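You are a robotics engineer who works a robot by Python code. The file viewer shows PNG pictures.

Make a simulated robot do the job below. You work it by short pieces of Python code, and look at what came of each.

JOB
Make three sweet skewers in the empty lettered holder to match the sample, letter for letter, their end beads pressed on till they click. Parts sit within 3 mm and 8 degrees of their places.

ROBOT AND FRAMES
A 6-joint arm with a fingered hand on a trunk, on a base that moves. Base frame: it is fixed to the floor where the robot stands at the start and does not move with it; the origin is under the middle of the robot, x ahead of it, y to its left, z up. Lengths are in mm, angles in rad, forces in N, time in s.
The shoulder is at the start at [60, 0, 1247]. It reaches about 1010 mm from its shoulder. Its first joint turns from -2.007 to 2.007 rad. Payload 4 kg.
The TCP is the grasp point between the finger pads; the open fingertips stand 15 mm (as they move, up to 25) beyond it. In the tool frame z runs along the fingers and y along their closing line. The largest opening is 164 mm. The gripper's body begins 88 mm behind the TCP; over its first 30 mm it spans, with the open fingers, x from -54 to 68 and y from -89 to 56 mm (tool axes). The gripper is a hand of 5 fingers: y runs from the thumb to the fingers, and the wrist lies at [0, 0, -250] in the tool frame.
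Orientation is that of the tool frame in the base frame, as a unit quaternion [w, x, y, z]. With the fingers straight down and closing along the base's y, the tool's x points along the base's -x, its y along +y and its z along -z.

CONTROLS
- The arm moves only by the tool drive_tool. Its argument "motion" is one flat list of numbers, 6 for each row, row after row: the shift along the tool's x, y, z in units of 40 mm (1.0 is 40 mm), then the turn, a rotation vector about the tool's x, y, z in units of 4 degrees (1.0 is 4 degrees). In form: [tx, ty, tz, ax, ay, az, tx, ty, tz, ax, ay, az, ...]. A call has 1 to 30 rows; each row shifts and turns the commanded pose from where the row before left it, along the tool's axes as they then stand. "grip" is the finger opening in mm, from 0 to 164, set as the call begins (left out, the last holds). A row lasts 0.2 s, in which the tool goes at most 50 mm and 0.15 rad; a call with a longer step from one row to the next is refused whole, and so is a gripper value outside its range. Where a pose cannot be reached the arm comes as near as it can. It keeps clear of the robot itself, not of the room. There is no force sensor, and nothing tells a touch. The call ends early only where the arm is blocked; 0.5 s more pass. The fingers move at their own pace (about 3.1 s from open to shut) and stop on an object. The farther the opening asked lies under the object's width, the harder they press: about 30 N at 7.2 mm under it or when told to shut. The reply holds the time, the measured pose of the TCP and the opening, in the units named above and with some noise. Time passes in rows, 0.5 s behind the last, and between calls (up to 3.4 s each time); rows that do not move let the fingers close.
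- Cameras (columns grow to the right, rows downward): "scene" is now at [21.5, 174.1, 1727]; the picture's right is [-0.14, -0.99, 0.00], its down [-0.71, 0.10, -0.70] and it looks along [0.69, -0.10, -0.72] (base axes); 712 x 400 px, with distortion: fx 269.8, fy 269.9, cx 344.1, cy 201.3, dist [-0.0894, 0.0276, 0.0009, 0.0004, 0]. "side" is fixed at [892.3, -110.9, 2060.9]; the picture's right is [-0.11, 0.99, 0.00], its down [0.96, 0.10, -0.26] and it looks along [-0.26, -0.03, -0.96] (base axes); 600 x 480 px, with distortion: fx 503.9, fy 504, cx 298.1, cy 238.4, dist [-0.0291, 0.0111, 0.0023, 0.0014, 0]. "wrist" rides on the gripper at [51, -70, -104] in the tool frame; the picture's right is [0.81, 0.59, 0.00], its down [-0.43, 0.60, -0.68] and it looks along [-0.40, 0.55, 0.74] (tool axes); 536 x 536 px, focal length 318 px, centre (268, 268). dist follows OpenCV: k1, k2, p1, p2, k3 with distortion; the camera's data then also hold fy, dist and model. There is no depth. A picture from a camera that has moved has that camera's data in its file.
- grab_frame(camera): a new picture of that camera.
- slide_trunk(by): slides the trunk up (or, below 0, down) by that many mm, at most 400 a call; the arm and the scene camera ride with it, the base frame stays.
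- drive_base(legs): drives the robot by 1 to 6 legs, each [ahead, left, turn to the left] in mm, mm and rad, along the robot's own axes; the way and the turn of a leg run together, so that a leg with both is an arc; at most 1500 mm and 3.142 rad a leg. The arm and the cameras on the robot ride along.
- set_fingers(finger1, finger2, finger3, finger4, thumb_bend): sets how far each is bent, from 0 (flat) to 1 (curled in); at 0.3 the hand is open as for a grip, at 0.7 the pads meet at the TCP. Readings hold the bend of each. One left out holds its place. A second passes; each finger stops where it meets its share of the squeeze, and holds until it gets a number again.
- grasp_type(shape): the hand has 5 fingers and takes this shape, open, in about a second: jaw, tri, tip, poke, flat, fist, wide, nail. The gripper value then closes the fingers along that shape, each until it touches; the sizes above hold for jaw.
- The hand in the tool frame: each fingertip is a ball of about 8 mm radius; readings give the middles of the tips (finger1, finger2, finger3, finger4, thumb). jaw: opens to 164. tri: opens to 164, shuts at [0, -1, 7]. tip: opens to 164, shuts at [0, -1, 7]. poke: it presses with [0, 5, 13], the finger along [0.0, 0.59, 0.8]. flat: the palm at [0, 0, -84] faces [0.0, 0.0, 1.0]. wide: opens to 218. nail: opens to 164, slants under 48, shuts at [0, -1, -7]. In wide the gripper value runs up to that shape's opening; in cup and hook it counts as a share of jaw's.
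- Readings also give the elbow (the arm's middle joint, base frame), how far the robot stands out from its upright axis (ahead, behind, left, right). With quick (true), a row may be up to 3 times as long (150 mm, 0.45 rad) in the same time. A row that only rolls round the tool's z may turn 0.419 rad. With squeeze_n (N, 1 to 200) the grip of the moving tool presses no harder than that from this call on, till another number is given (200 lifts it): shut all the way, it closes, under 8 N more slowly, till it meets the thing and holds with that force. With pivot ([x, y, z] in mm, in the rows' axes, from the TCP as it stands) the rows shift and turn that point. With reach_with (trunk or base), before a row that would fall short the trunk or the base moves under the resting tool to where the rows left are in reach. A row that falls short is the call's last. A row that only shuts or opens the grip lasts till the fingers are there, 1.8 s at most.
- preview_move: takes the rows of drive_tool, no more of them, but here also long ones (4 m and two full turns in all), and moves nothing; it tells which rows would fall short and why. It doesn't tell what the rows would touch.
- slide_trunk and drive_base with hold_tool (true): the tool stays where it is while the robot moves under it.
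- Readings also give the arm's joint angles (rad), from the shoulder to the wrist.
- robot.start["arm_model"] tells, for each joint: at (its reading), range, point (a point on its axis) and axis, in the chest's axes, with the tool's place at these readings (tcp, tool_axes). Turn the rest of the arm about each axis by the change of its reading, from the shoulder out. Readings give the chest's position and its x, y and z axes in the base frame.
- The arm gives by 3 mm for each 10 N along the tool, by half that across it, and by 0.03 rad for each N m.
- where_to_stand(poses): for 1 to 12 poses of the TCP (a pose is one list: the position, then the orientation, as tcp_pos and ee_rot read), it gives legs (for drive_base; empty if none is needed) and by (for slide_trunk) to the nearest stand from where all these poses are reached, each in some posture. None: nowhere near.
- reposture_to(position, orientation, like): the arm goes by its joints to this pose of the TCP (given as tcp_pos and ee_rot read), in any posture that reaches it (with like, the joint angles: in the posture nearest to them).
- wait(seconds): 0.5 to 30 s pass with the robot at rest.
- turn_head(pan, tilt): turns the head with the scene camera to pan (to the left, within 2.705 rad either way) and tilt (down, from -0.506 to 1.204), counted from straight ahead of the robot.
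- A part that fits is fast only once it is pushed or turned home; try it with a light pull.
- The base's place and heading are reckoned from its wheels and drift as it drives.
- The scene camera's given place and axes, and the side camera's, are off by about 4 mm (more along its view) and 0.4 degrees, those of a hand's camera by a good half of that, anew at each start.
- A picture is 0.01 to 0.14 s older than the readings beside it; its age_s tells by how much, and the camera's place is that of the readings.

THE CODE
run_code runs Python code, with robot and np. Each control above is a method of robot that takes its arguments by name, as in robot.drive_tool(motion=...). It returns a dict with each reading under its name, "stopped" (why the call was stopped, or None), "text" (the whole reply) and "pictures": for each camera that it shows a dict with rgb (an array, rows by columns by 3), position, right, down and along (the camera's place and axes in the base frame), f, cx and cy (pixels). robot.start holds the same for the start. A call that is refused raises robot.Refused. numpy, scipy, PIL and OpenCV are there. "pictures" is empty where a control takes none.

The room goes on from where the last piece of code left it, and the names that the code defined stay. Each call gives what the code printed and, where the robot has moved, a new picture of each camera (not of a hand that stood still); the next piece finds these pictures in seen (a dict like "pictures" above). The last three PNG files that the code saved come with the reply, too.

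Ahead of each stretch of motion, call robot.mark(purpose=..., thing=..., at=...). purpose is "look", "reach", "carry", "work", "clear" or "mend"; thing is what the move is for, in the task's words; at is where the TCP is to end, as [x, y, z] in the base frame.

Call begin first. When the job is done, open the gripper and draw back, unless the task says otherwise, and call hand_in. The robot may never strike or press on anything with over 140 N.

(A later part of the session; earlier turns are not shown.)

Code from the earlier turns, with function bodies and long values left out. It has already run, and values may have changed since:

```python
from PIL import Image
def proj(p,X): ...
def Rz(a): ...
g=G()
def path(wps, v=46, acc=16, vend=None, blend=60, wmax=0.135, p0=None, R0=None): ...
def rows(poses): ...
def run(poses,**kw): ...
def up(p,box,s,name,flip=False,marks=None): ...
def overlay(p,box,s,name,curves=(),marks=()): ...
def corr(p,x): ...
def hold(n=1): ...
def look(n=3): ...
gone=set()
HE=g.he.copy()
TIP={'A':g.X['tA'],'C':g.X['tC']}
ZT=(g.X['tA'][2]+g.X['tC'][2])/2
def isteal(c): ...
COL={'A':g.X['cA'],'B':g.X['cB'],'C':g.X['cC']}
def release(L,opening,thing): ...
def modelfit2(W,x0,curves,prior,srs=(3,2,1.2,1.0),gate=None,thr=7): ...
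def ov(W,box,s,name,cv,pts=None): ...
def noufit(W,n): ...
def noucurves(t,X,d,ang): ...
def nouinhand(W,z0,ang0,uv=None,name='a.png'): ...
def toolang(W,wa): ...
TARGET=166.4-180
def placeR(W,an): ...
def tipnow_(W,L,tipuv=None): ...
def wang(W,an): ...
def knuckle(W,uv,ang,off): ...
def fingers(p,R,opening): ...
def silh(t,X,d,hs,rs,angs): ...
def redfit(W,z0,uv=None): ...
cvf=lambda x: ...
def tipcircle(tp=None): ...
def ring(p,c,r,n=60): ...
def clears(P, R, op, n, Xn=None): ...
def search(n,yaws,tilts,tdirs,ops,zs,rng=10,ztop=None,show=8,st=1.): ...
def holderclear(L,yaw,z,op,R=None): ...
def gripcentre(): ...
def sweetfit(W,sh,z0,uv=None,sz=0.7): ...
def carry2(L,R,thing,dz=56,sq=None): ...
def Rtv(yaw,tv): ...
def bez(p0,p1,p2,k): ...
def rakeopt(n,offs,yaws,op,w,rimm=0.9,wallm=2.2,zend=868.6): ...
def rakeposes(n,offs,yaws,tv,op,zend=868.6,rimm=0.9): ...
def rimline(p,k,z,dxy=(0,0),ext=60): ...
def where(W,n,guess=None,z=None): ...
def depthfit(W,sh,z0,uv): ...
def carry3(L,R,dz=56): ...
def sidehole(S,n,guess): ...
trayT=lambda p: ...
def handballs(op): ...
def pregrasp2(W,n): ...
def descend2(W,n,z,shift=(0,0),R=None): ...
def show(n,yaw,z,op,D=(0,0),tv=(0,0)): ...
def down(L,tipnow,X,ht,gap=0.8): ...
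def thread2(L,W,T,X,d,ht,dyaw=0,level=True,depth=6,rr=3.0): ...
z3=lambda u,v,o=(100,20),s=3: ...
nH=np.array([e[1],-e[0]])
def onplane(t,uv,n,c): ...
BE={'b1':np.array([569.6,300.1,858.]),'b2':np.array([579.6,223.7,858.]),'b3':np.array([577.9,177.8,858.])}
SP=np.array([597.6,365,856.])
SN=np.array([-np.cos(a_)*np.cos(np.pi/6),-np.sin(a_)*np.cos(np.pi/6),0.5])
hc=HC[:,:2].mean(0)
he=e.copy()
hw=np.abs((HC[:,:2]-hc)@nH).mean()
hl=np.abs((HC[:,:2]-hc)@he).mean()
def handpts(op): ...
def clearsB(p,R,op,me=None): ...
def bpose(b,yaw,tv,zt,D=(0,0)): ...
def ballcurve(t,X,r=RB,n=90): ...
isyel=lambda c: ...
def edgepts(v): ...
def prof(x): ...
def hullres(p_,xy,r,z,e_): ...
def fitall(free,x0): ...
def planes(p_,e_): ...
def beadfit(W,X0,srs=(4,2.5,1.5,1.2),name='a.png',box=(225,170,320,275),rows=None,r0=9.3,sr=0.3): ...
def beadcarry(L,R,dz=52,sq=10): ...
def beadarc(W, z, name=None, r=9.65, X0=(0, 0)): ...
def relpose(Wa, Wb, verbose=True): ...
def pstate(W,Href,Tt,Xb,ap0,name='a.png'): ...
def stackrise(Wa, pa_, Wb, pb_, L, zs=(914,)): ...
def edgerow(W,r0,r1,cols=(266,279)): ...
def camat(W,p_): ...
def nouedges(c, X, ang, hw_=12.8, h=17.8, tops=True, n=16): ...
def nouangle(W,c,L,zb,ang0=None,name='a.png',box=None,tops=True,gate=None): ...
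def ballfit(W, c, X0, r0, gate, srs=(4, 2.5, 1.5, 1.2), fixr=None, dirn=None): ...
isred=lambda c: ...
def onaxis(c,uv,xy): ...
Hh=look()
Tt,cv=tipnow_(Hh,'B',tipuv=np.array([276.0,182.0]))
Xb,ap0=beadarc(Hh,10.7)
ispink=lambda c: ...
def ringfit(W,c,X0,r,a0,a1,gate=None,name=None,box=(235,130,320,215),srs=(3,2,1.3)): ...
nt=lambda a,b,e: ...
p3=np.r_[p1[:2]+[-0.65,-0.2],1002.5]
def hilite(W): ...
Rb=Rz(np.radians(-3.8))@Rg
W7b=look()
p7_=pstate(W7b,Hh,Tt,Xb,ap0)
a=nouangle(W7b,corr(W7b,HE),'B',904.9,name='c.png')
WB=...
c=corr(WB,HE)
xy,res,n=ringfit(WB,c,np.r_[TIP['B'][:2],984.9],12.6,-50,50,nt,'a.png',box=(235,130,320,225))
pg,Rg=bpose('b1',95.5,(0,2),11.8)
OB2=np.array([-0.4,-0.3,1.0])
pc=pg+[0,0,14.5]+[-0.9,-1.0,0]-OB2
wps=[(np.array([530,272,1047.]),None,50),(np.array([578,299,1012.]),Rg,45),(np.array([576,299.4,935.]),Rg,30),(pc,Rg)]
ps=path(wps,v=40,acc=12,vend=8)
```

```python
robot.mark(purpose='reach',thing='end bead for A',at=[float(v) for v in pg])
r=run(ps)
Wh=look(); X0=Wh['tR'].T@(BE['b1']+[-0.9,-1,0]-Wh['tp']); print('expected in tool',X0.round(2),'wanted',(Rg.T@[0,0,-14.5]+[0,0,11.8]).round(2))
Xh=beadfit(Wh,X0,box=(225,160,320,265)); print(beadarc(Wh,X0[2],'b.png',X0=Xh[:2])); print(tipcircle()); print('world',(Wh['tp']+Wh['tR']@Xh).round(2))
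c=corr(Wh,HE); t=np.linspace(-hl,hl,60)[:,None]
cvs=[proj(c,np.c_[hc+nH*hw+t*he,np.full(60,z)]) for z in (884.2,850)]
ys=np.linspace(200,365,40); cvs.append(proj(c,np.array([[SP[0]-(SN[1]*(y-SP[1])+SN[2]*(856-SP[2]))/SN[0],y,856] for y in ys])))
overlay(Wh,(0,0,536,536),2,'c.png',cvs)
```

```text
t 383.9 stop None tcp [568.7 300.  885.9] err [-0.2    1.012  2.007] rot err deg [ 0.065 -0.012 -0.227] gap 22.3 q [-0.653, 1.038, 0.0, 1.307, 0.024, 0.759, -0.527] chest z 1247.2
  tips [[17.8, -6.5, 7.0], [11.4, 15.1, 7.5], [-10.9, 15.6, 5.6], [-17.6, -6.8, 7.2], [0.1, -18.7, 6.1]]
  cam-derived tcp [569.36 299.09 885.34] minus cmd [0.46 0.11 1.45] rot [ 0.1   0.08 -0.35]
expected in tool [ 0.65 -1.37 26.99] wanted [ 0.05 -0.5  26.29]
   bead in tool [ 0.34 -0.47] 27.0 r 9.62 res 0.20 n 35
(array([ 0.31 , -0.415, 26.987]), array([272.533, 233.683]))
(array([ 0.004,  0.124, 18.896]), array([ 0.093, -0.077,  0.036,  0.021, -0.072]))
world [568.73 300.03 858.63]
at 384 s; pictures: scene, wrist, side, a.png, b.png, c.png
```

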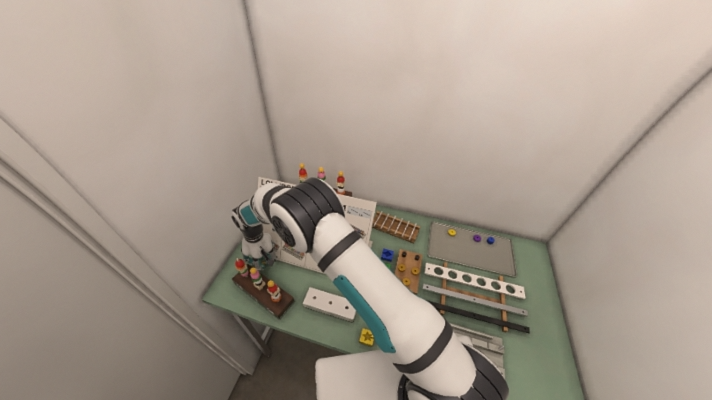

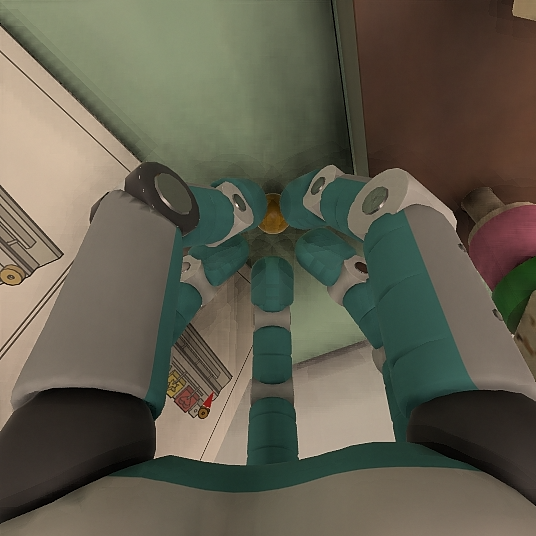

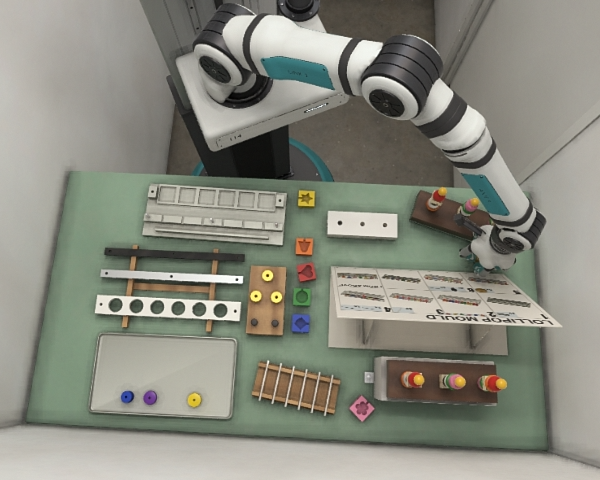

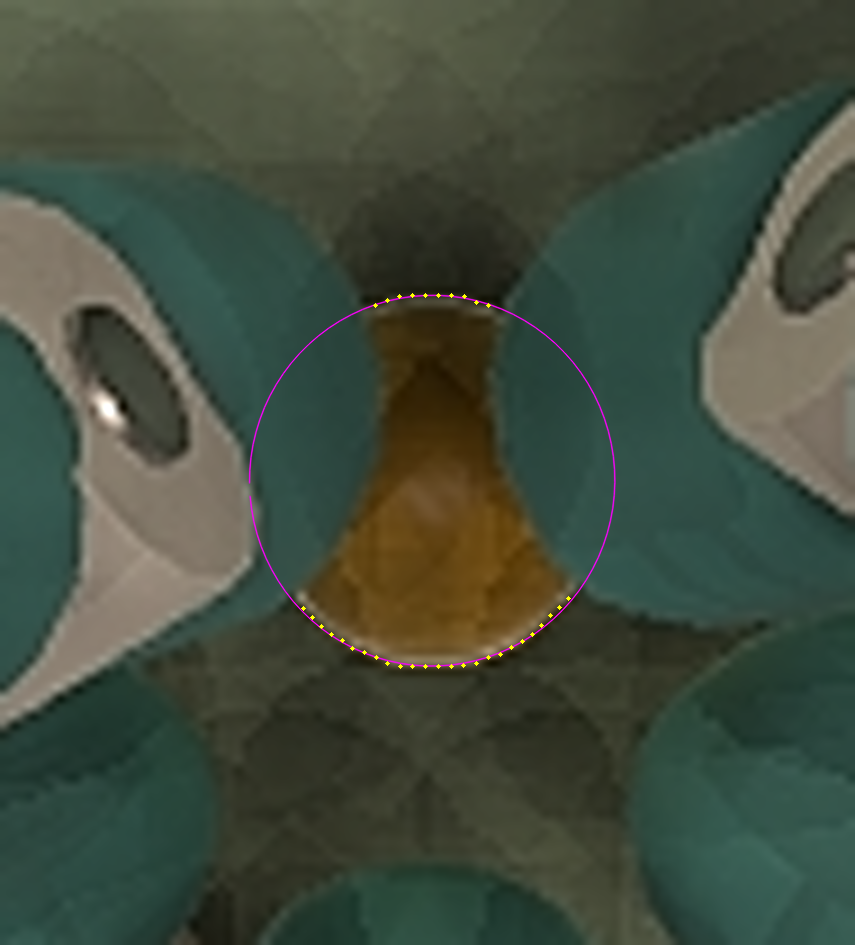

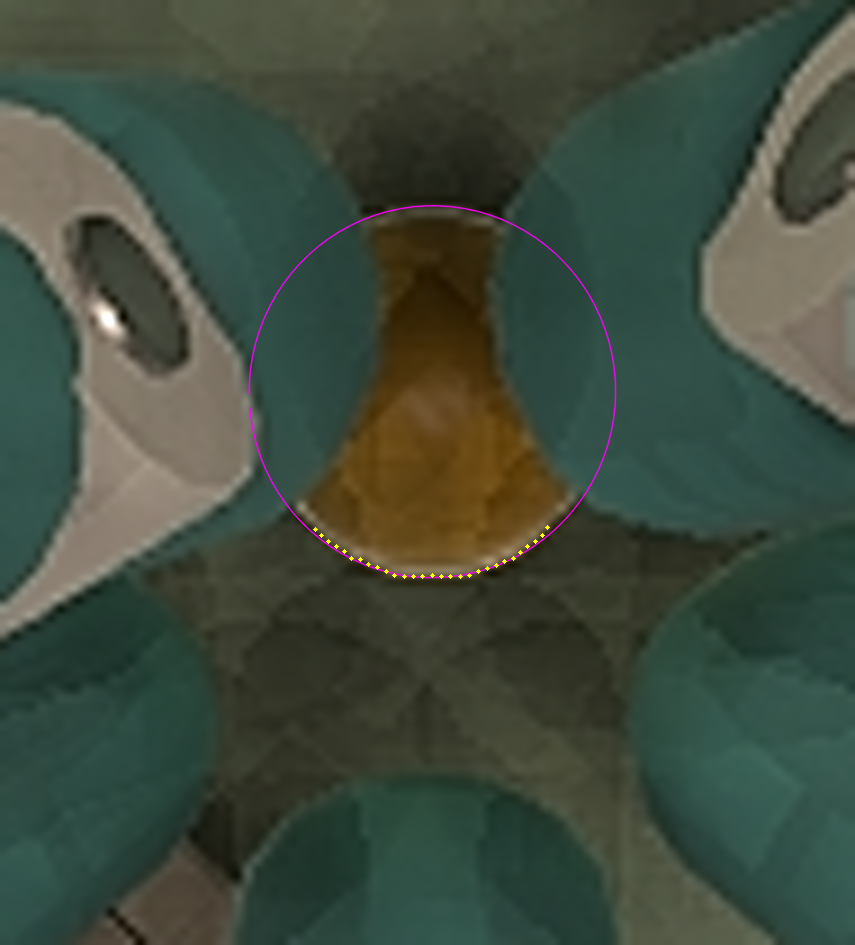

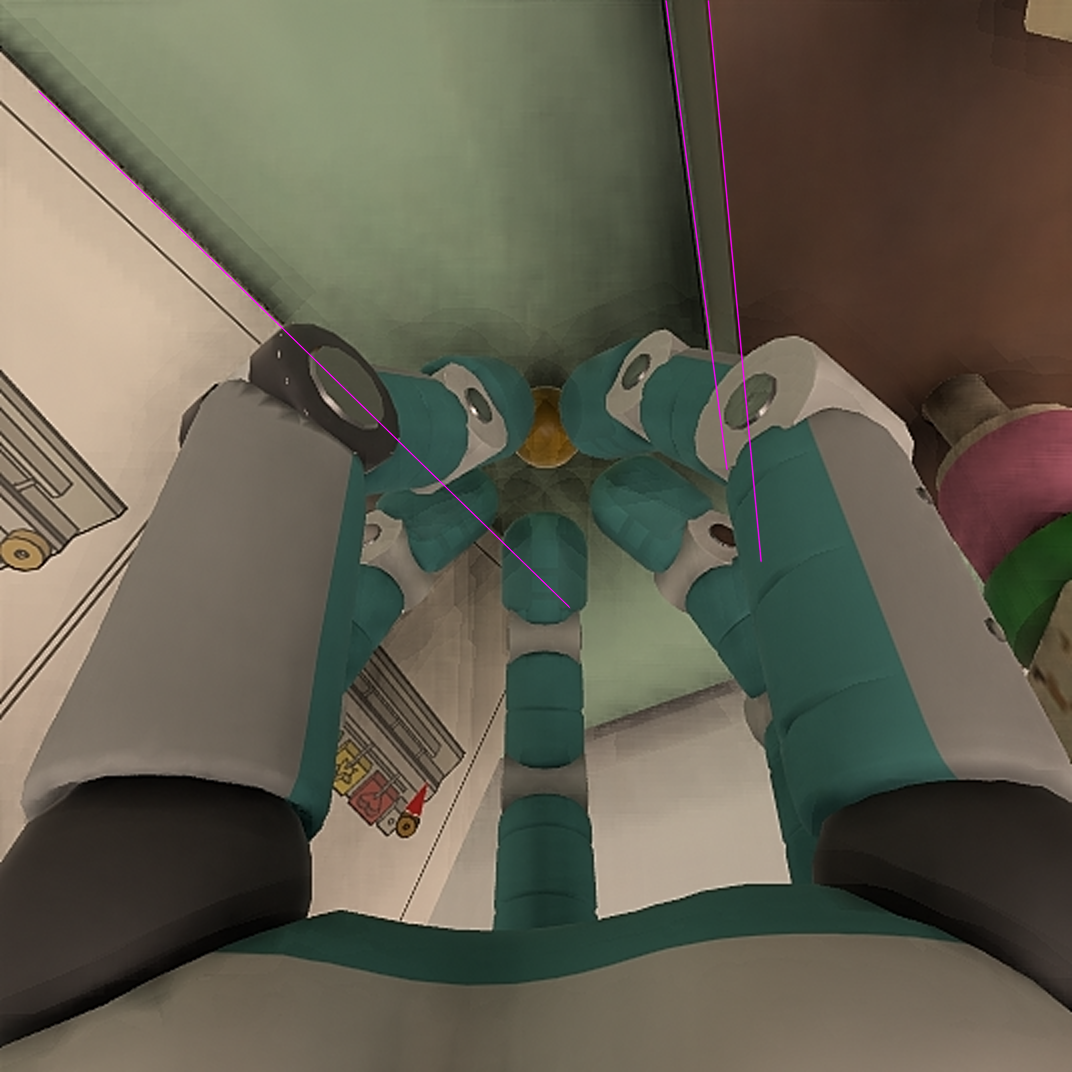

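```python
pc1=g.cp+[-0.1,0.1,-14.8]
r=run(path([(pc1,Rg)],v=6,acc=4,vend=1.5))
Wg=look(); X0=Wg['tR'].T@(np.array([568.7,300.0,858.6])-Wg['tp']); print('expected in tool',X0.round(2))
Xg=beadfit(Wg,X0); print(beadarc(Wg,X0[2])); print(tipcircle())
d=np.abs(Wh['rgb'].astype(int)-Wg['rgb'].astype(int)).sum(2)
Image.fromarray(np.clip(d*3,0,255).astype(np.uint8)[140:460,60:480]).resize((1260,960),Image.NEAREST).save('b.png')
```

```text
t 385.3 stop None tcp [568.9 299.5 870.6] err [0.1   0.412 1.507] rot err deg [ 0.065 -0.012 -0.227] gap 22.3 q [-0.653, 1.068, 0.0, 1.295, 0.024, 0.742, -0.529] chest z 1247.2
  tips [[17.8, -6.5, 7.0], [11.4, 15.1, 7.5], [-10.9, 15.6, 5.6], [-17.6, -6.8, 7.2], [0.1, -18.7, 6.1]]
  cam-derived tcp [568.08 299.   871.13] minus cmd [-0.72 -0.09  2.04] rot [ 0.16  0.08 -0.36]
expected in tool [-0.24  0.28 12.29]
   bead in tool [-0.44  0.18] 12.3 r 9.19 res 0.17 n 65
(array([-0.086, -0.165, 12.286]), array([272.445, 254.286]))
(array([ 0.004,  0.124, 18.896]), array([ 0.093, -0.077,  0.036,  0.021, -0.072]))
at 385 s; pictures: scene, wrist, side, a.png, b.png
```

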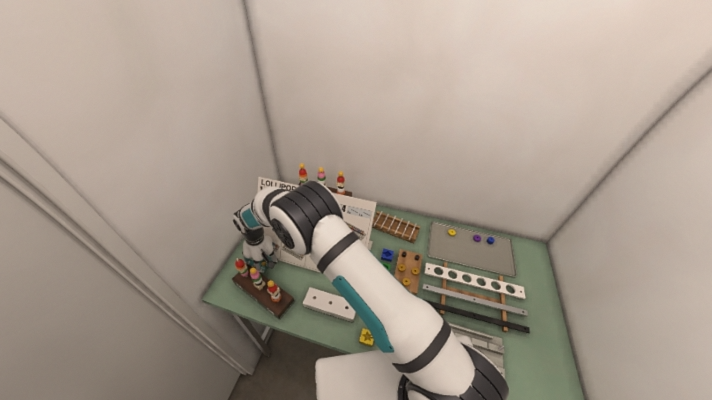

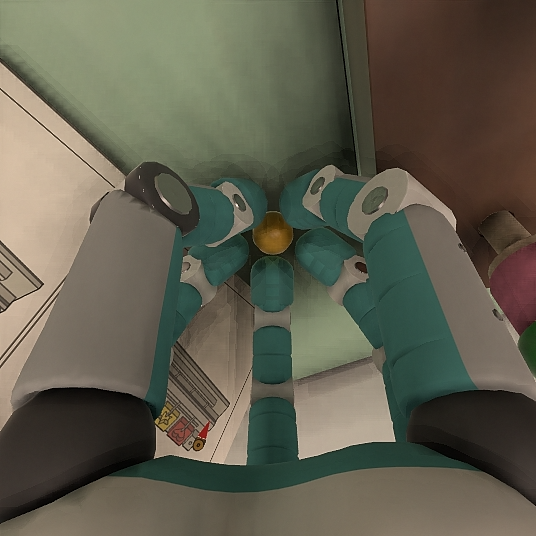

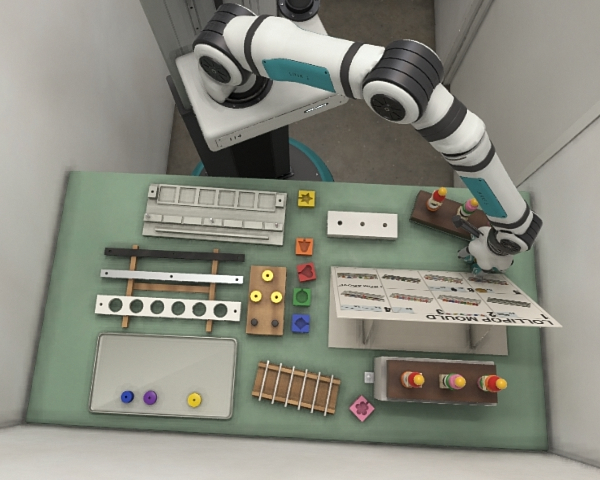

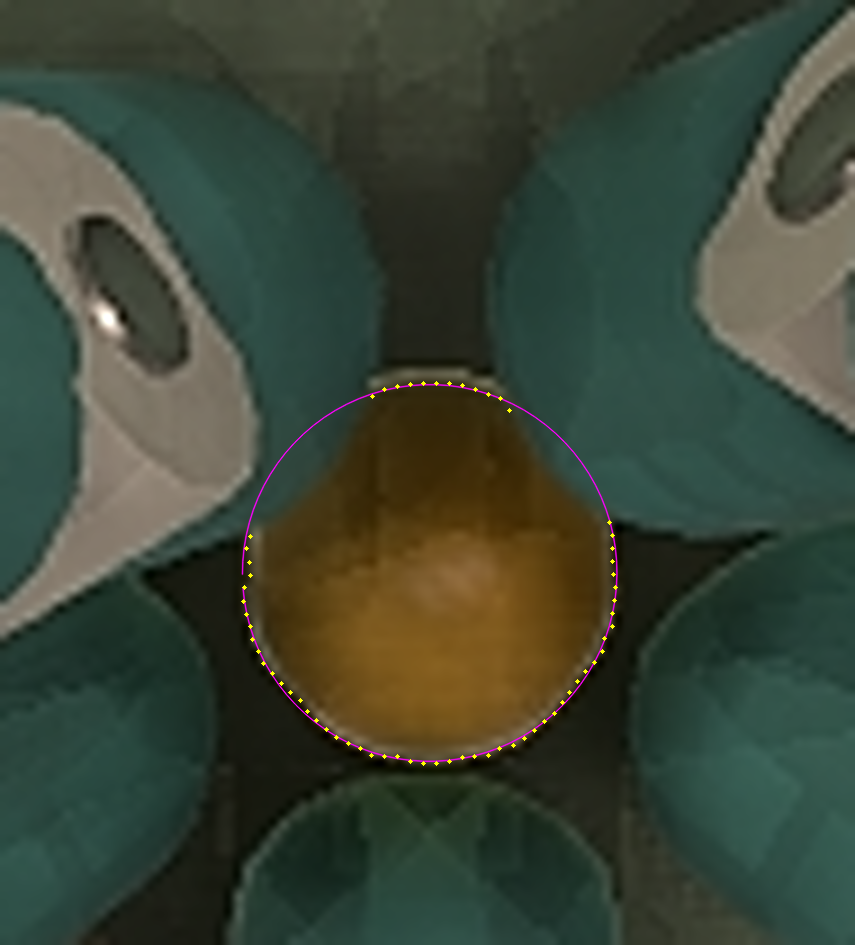

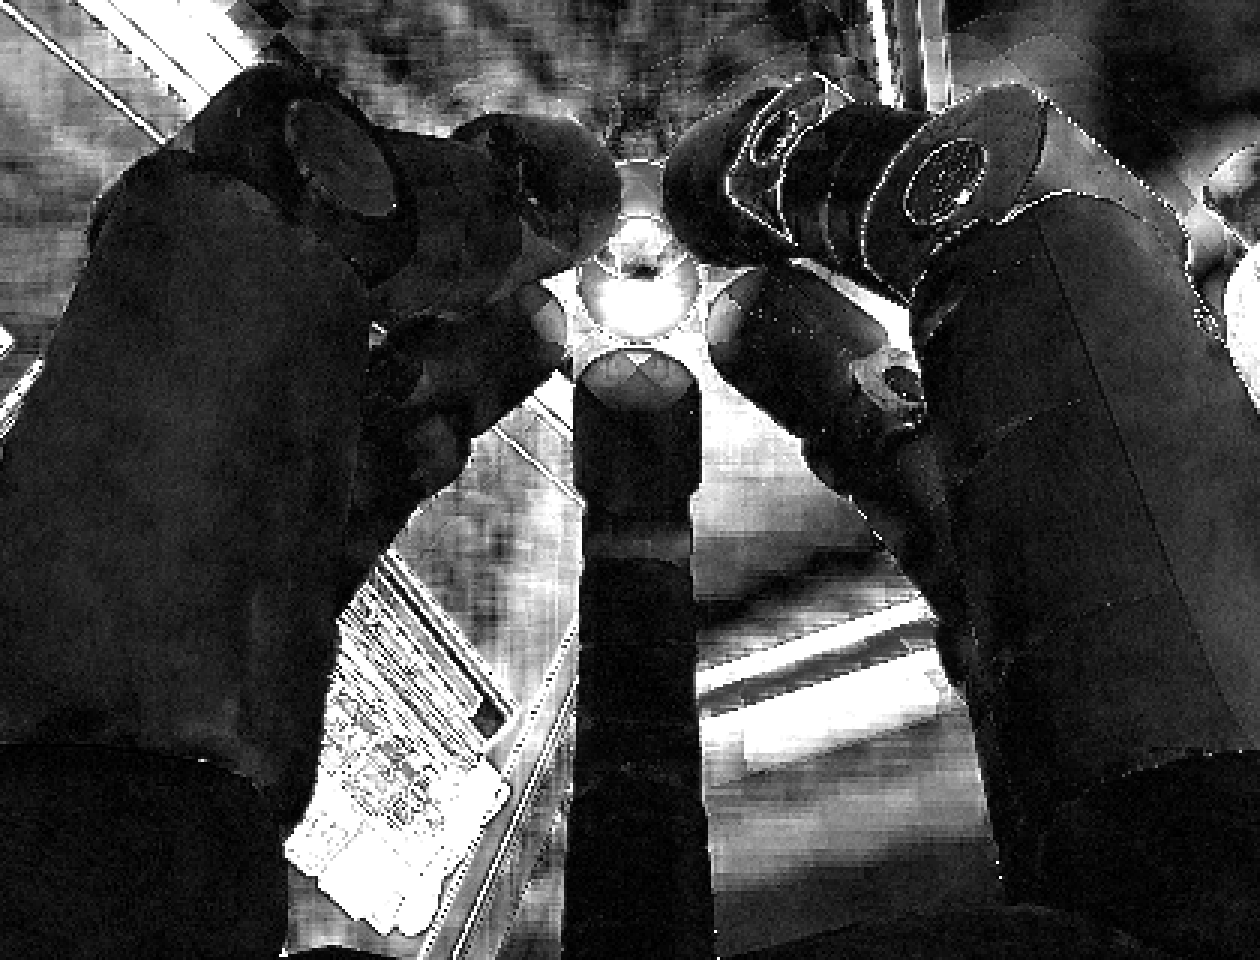

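```python
pn=pc1+[0.3,0.0,-1.7]
r=run([(pn,Rg)]); print(beadarc(look(),10.7))
r=run(hold(3),grip=0,squeeze_n=7)
Wg2=look(); print(beadarc(Wg2,10.7,'a.png')); print(tipcircle())
```

```text
t 385.9 stop None tcp [569.  299.9 868.6] err [-0.1    0.812  1.207] rot err deg [ 0.174  0.108 -0.225] gap 22.3 q [-0.653, 1.072, 0.0, 1.293, 0.026, 0.742, -0.531] chest z 1247.2
  tips [[17.8, -6.5, 7.0], [11.4, 15.1, 7.5], [-10.9, 15.6, 5.6], [-17.6, -6.8, 7.2], [0.1, -18.7, 6.1]]
  cam-derived tcp [568.08 299.05 870.2 ] minus cmd [-1.02 -0.04  2.81] rot [ 0.21  0.09 -0.29]
(array([ 0.372, -0.632, 10.7  ]), array([272.716, 255.496]))
t 387.2 stop None tcp [569.1 299.6 868.3] err [0.    0.512 0.907] rot err deg [ 0.174  0.108 -0.225] gap 13.2 q [-0.653, 1.072, 0.0, 1.293, 0.024, 0.74, -0.527] chest z 1247.2
  tips [[13.1, -3.4, 7.5], [8.3, 11.4, 6.2], [-8.8, 12.1, 7.2], [-14.3, -3.5, 7.8], [0.0, -14.0, 6.5]]
  cam-derived tcp [568.67 299.8  868.43] minus cmd [-0.43  0.71  1.03] rot [ 0.15  0.07 -0.34]
(array([-0.634,  0.285, 10.7  ]), array([272.051, 257.8  ]))
(array([-0.641,  0.317, 14.264]), array([-0.029, -0.024,  0.068, -0.082,  0.067]))
at 387 s; pictures: scene, wrist, side, a.png
```

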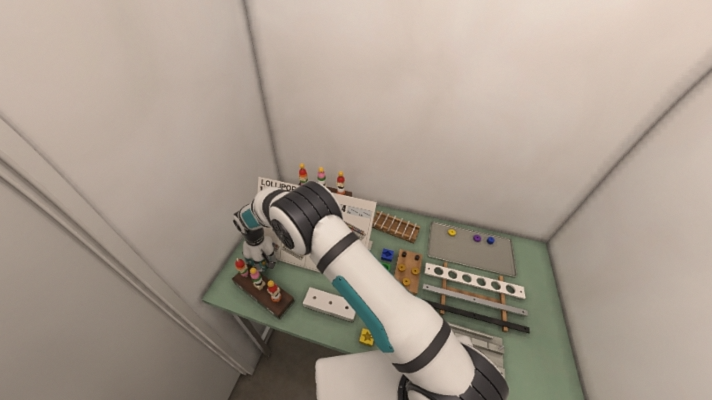

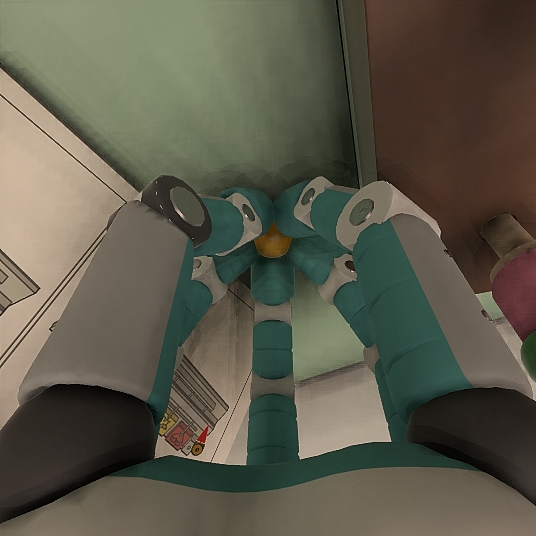

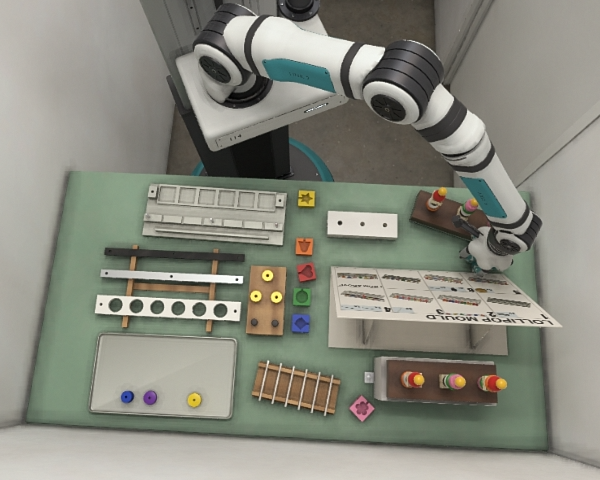

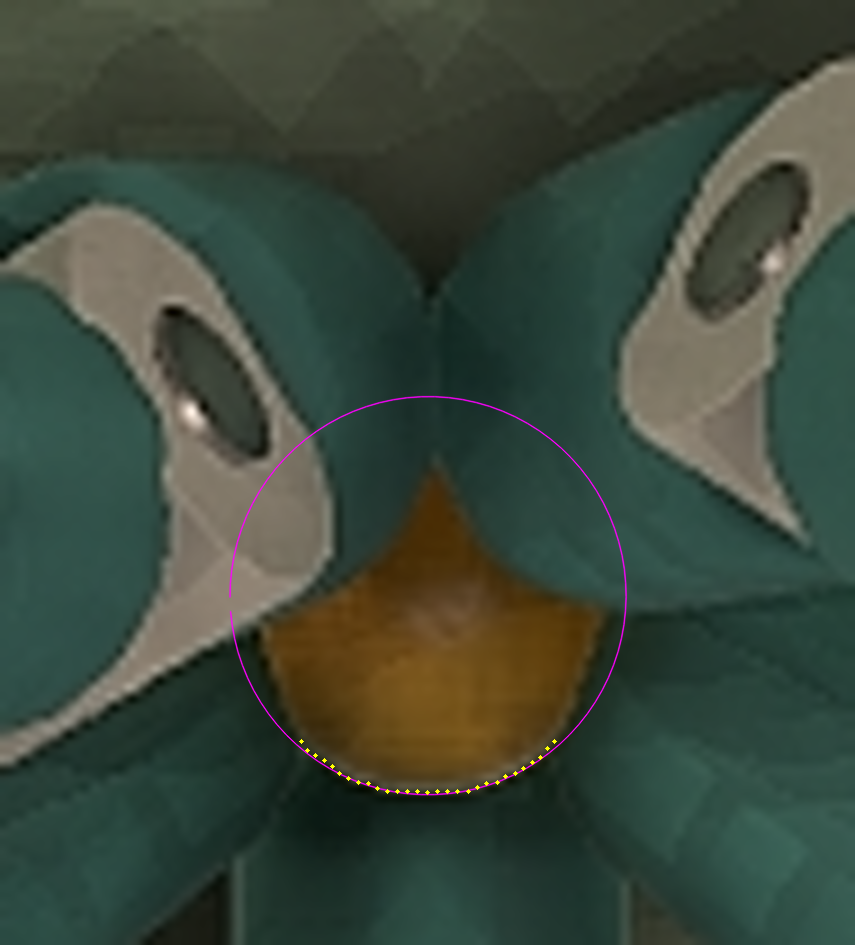

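```python
gone.add('b1')
robot.mark(purpose='carry',thing='end bead onto stick A',at=[float(TIP['A'][0]),float(TIP['A'][1]),1014.])
Tg=TIP['A']+[0.0,-1.0,0]; Tg[2]=ZT+53
ps=path([(g.cp+[0.5,0,14],Rg,8),(g.cp+[5,0,60],Rg,25),(np.r_[g.cp[:2]+[3,1],1046],None,45),(Tg,Rg)],v=36,acc=8,vend=12)
print([min(v for k,v in clearsB(p_+OB2,R_,14).items() if k!='table') for p_,R_ in ps])
HhB=Hh
r=run(ps)
Hh=look(); Hh['cz']=g.cp[2]; up(Hh,(200,110,350,290),6,'b.png'); print(proj(corr(Hh,HE),TIP['A']))
```

```text
[4.1, 9.3, 17.1, 21.6, 21.9, 28.8, 37.8, 32.7, 30.1, 30.9, 31.2]
t 389.8 stop None tcp [ 493.7  315.9 1053.9] err [ 0.561 -0.929  2.746] rot err deg [ 0.174  0.108 -0.225] gap 12.2 q [-0.773, 0.73, 0.0, 1.393, 0.014, 0.981, -0.396] chest z 1247.2
  tips [[13.1, -3.4, 7.5], [8.3, 11.4, 6.2], [-7.6, 12.8, 6.4], [-14.3, -3.5, 7.8], [0.0, -14.2, 6.4]]
  cam-derived tcp [ 491.53  316.57 1053.51] minus cmd [-1.61 -0.26  2.36] rot [ 0.24 -0.01 -0.2 ]
[270.579 184.348]
at 390 s; pictures: scene, wrist, side, b.png
```

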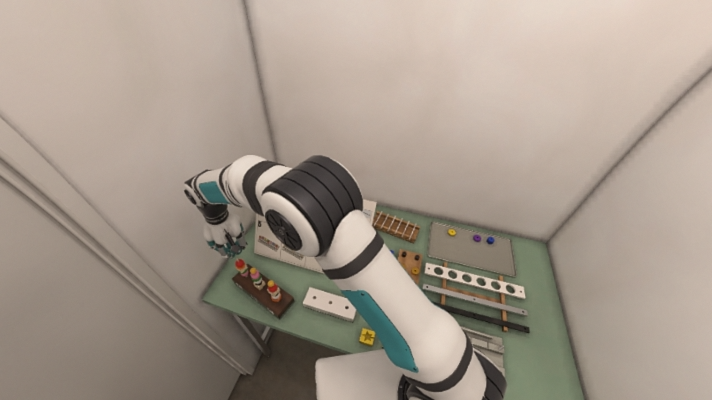

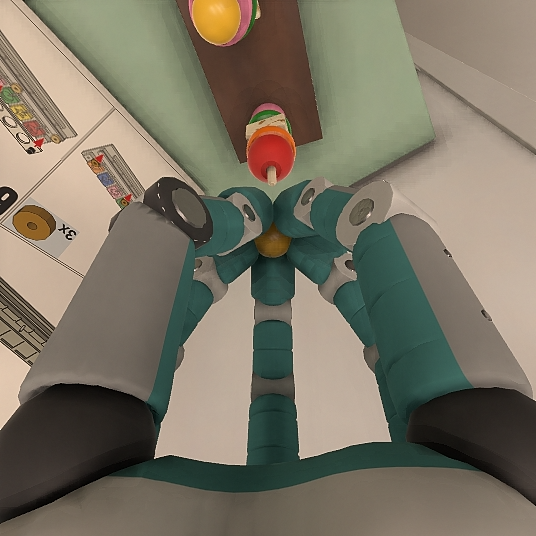

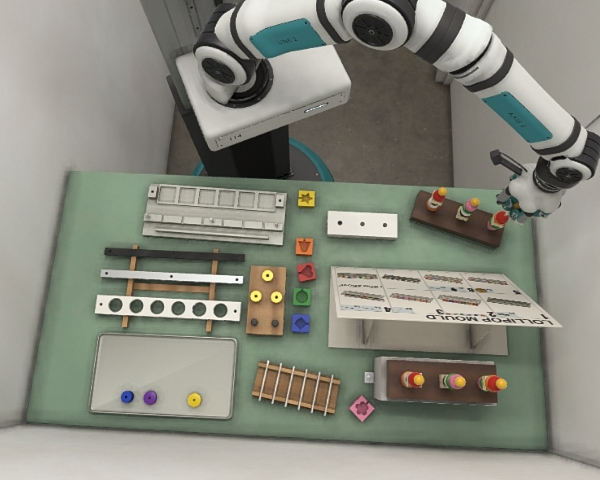

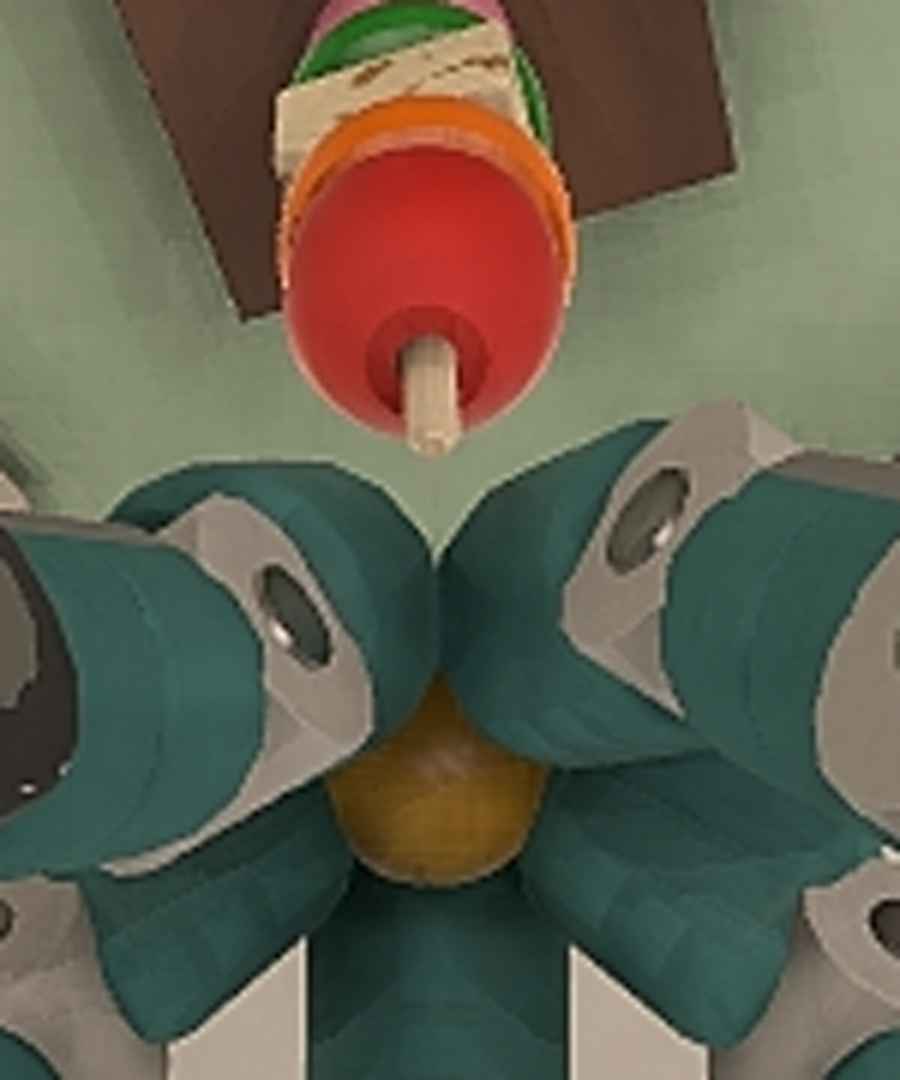

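```python
Tt,cv=tipnow_(Hh,'A',tipuv=np.array([271.9,183.6])); ov(Hh,(240,150,305,215),12,'b.png',cv)
print('tip',Tt.round(2))
for z in (9.7,10.3,10.9):
    Xb,ap0=beadarc(Hh,z,'a.png'); dd=Tt-(Hh['tp']+Hh['tR']@Xb+[0,0,-8.6]); print(z,Xb.round(2),ap0.round(2),dd.round(2))
print(tipcircle())
nouangle(Hh,corr(Hh,HE),'A',934.9,name='c.png',gate=lambda a,b,e:~isteal(a)&~isteal(b)&(a[:,0]<2*a[:,1])&(b[:,0]<2*b[:,1]))
```

```text
tip px [271.33 183.81] shift from guess [ 0.33 -0.05 -0.1   0.03] res 0.18 n 32/36
tip [492.24 317.01 999.27]
9.7 [-0.01 -0.69  9.7 ] [271.93 257.29] [ -0.44   1.09 -36.12]
10.3 [-0.31 -0.27 10.3 ] [271.93 257.3 ] [ -0.7    0.62 -35.53]
10.9 [-0.63  0.17 10.9 ] [271.9  257.33] [ -0.98   0.13 -34.95]
(array([-0.629,  0.222, 14.298]), array([-0.099,  0.008,  0.082, -0.129,  0.138]))
Traceback (most recent call last):
  File "code204", line 6, in <module>
    nouangle(Hh,corr(Hh,HE),'A',934.9,name='c.png',gate=lambda a,b,e:~isteal(a)&~isteal(b)&(a[:,0]<2*a[:,1])&(b[:,0]<2*b[:,1]))
    ~~~~~~~~^^^^^^^^^^^^^^^^^^^^^^^^^^^^^^^^^^^^^^^^^^^^^^^^^^^^^^^^^^^^^^^^^^^^^^^^^^^^^^^^^^^^^^^^^^^^^^^^^^^^^^^^^^^^^^^^^^^
  File "code167", line 13, in nouangle
    x,res,pts=modelfit2(W,[0,0,ang0],cv,lambda x:np.r_[x[:2]/3],srs=(4,3,2,1.3),gate=gate or (lambda ca,cb,e:~(isteal(ca)|isteal(cb)|(ca[:,0]>2*ca[:,1])|(cb[:,0]>2*cb[:,1]))),thr=12)
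              ~~~~~~~~~^^^^^^^^^^^^^^^^^^^^^^^^^^^^^^^^^^^^^^^^^^^^^^^^^^^^^^^^^^^^^^^^^^^^^^^^^^^^^^^^^^^^^^^^^^^^^^^^^^^^^^^^^^^^^^^^^^^^^^^^^^^^^^^^^^^^^^^^^^^^^^^^^^^^^^^^^^^^^^^
  File "code56", line 11, in modelfit2
    s=least_squares(lambda x:np.r_[((np.vstack(curves(x))-e)*nr).sum(1)[ok]/0.4,prior(x)],x,loss='cauchy',f_scale=max(0.7,sr/2),x_scale='jac'); x=s.x
  File "code56", line 11, in <lambda>
    s=least_squares(lambda x:np.r_[((np.vstack(curves(x))-e)*nr).sum(1)[ok]/0.4,prior(x)],x,loss='cauchy',f_scale=max(0.7,sr/2),x_scale='jac'); x=s.x
                                     ~~~~~~~~~~~~~~~~~~~~^~
ValueError: operands could not be broadcast together with shapes (32,2) (64,2)
at 390 s; pictures: b.png, a.png
```

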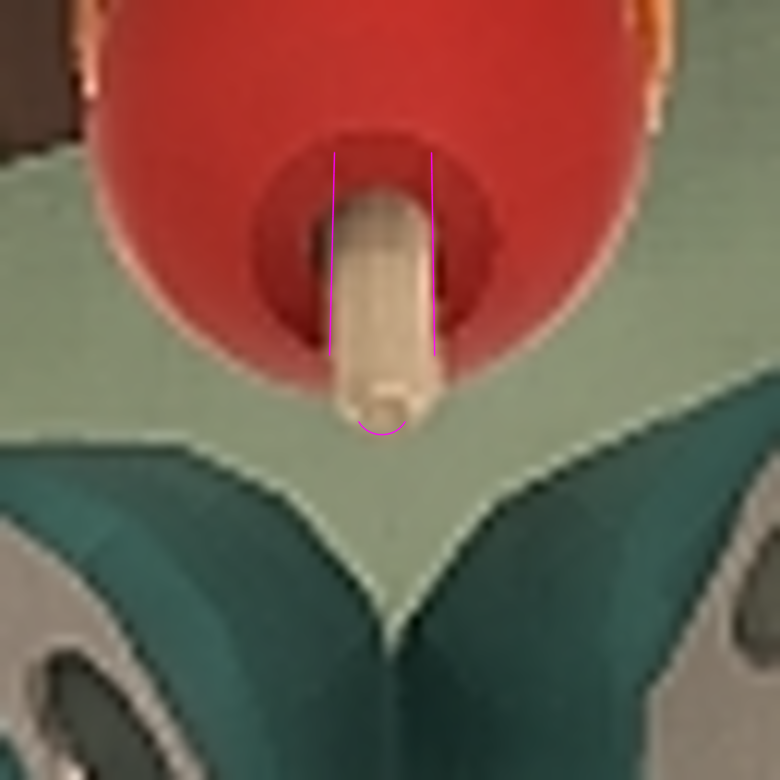

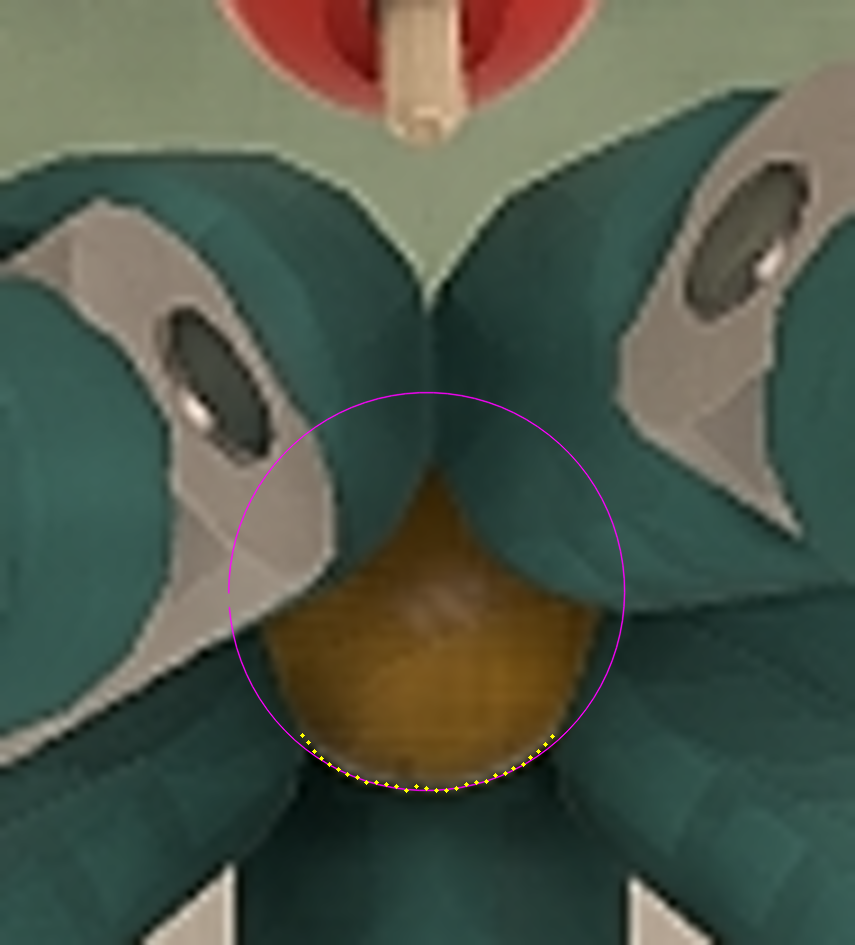

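```python
def nouface(W,c,L,zb,name='c.png',hwid=None):
    X0=np.r_[(COL[L][:2]+TIP[L][:2])/2,zb]; az=np.degrees(np.arctan2(*(c['position']-X0)[1::-1])); a0=TARGET+90*np.round((az-TARGET)/90)
    def cv(x):
        a=np.radians(a0+x[1]); n=np.array([np.cos(a),np.sin(a),0]); t=np.array([-n[1],n[0],0]); return [proj(c,X0+n*(12.5+x[0])+np.linspace(-10.5,10.5,30)[:,None]*t)]
    x,res,pts=modelfit2(W,[0,0],cv,lambda x:np.r_[x[0]/3],srs=(3.5,2.5,1.5,1.2),gate=nt,thr=12); u=proj(c,X0+[0,0,9]).astype(int)
    ov(W,(u[0]-50,max(u[1]-55,0),u[0]+50,u[1]+45),8,name,cv(x),pts); print('   nougat',L,'face off %.1f, angle off by %.1f res %.2f n %d'%(x[0],x[1],res,len(pts))); return x[1]
nouface(Hh,corr(Hh,HE),'A',934.9,name='b.png')
Xb,ap0=beadarc(Hh,10.5); Tt=np.array([492.4,317.3,998.65])
p1=g.cp+[-0.9,0.6,-39.9]; print(p1)
r=run(path([(np.r_[p1[:2],p1[2]+18],Rg,8),(p1,Rg)],v=16,acc=8,vend=1.6))
W1a=look(); p_=pstate(W1a,Hh,Tt,Xb,ap0); relpose(Hh,W1a); nouface(W1a,corr(W1a,HE),'A',934.9)
```

```text
nougat A face off 0.0, angle off by 0.6 res 0.12 n 30
[ 492.239  317.429 1011.254]
t 391.6 stop None tcp [ 490.9  317.4 1010.9] err [-1.339 -0.029 -0.354] rot err deg [ 0.174  0.108 -0.225] gap 12.3 q [-0.775, 0.791, 0.0, 1.401, 0.016, 0.911, -0.398] chest z 1247.2
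  tips [[13.1, -3.4, 7.5], [9.0, 11.4, 7.1], [-8.5, 11.6, 7.0], [-12.7, -4.5, 7.0], [0.0, -14.2, 6.4]]
  cam-derived tcp [ 491.5   317.54 1013.69] minus cmd [-0.74  0.11  2.43] rot [ 0.23 -0.01 -0.33]
   hand held up by -1.2 mm (~-4 N); bead moved in hand px [0.3 0. ] (~0.0 mm up); bead centre 3.4 mm over the tip xy err [-0.9  0.1]
   picture tcp [ 491.33  317.53 1012.56] minus cmd [-0.9   0.1   1.31] sd [0.17 0.17 0.17] n 62 res 0.05
   nougat A face off -0.0, angle off by 0.2 res 0.12 n 30
at 392 s; pictures: scene, wrist, side, b.png, a.png, c.png
```

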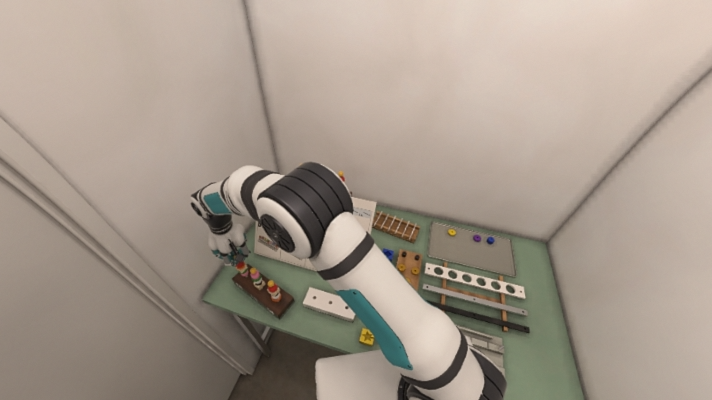

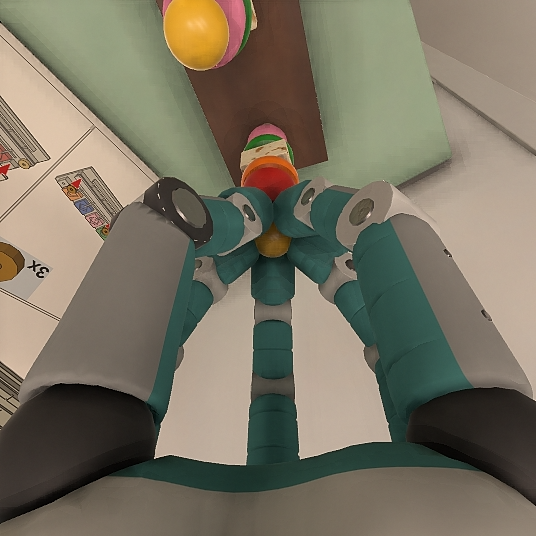

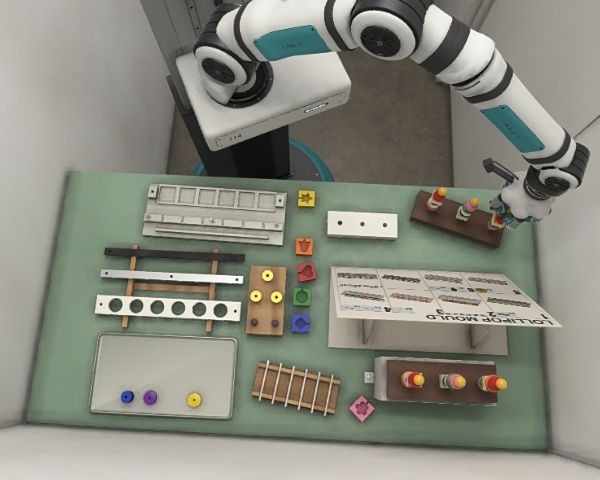

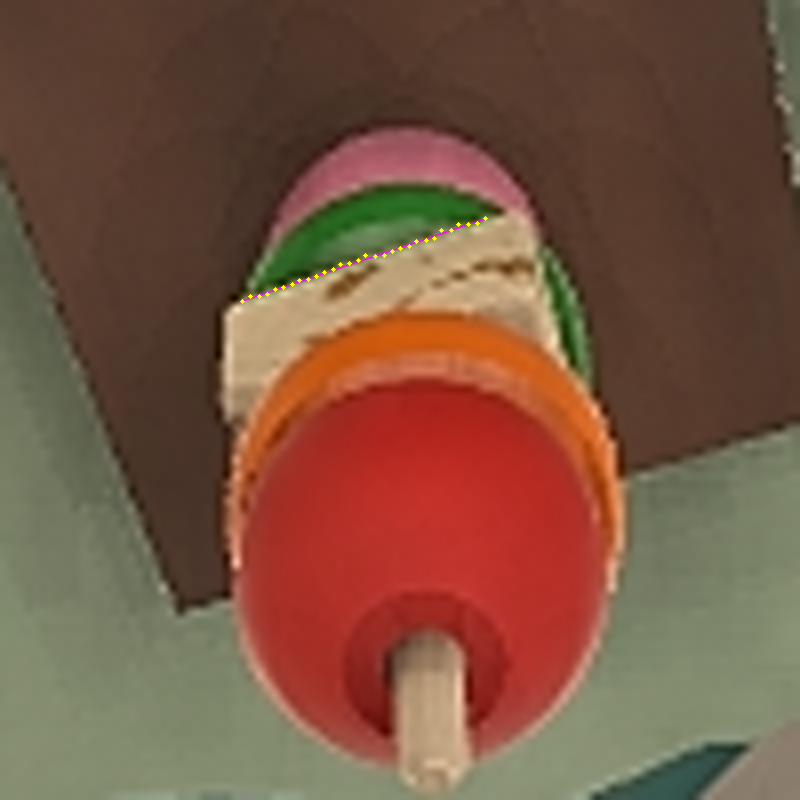

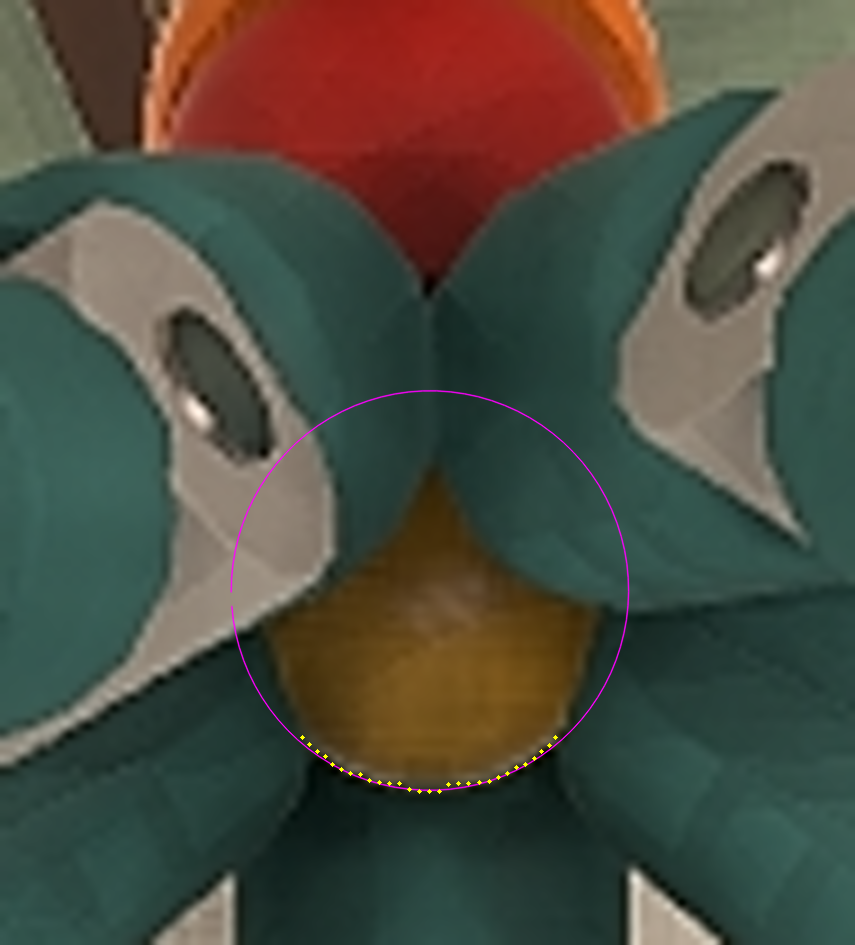

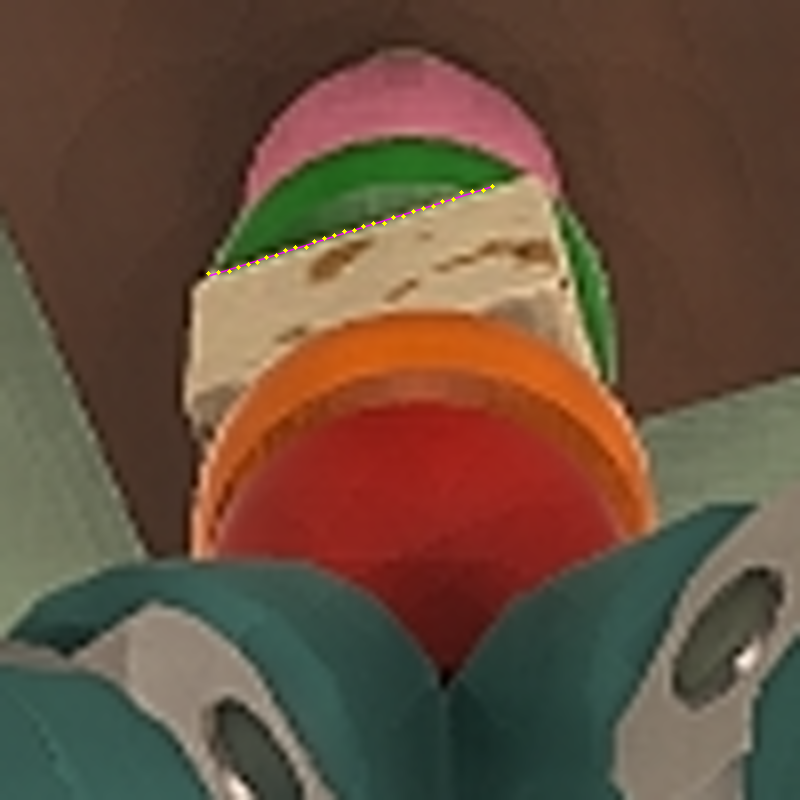

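```python
robot.mark(purpose='work',thing='press end bead home on stick A',at=[492.,317.5,1008.])
p3=np.r_[p1[:2]+[0.3,-0.1],999.8]
r=run(hold(1)+path([(p3,Rg)],v=3,acc=3,vend=1.2),grip=0,squeeze_n=17)
W3a=look(); p_=pstate(W3a,Hh,Tt,Xb,ap0); relpose(W1a,W3a); nouface(W3a,corr(W3a,HE),'A',934.9)
```

```text
t 393.1 stop None tcp [ 494.7  318.4 1008. ] err [2.161 1.071 8.2  ] rot err deg [ 0.523  0.01  -0.227] gap 12.7 q [-0.775, 0.801, 0.0, 1.396, 0.016, 0.899, -0.398] chest z 1247.1
  tips [[13.5, -3.9, 6.2], [7.8, 11.2, 6.0], [-8.2, 12.1, 6.1], [-12.7, -3.7, 6.1], [-0.5, -12.6, 6.5]]
  cam-derived tcp [ 492.42  319.29 1008.24] minus cmd [-0.11  1.96  8.44] rot [ 0.62 -0.02 -0.26]
   hand held up by 6.1 mm (~20 N); bead moved in hand px [0.2 0.3] (~0.2 mm up); bead centre -0.4 mm over the tip xy err [-0.3  1.6]
   picture tcp [ 492.07  318.94 1008.3 ] minus cmd [-0.47  1.61  8.5 ] sd [0.17 0.17 0.18] n 62 res 0.05
   nougat A face off -1.4, angle off by -6214680.0 res 0.10 n 30
at 393 s; pictures: scene, wrist, side, a.png, c.png
```

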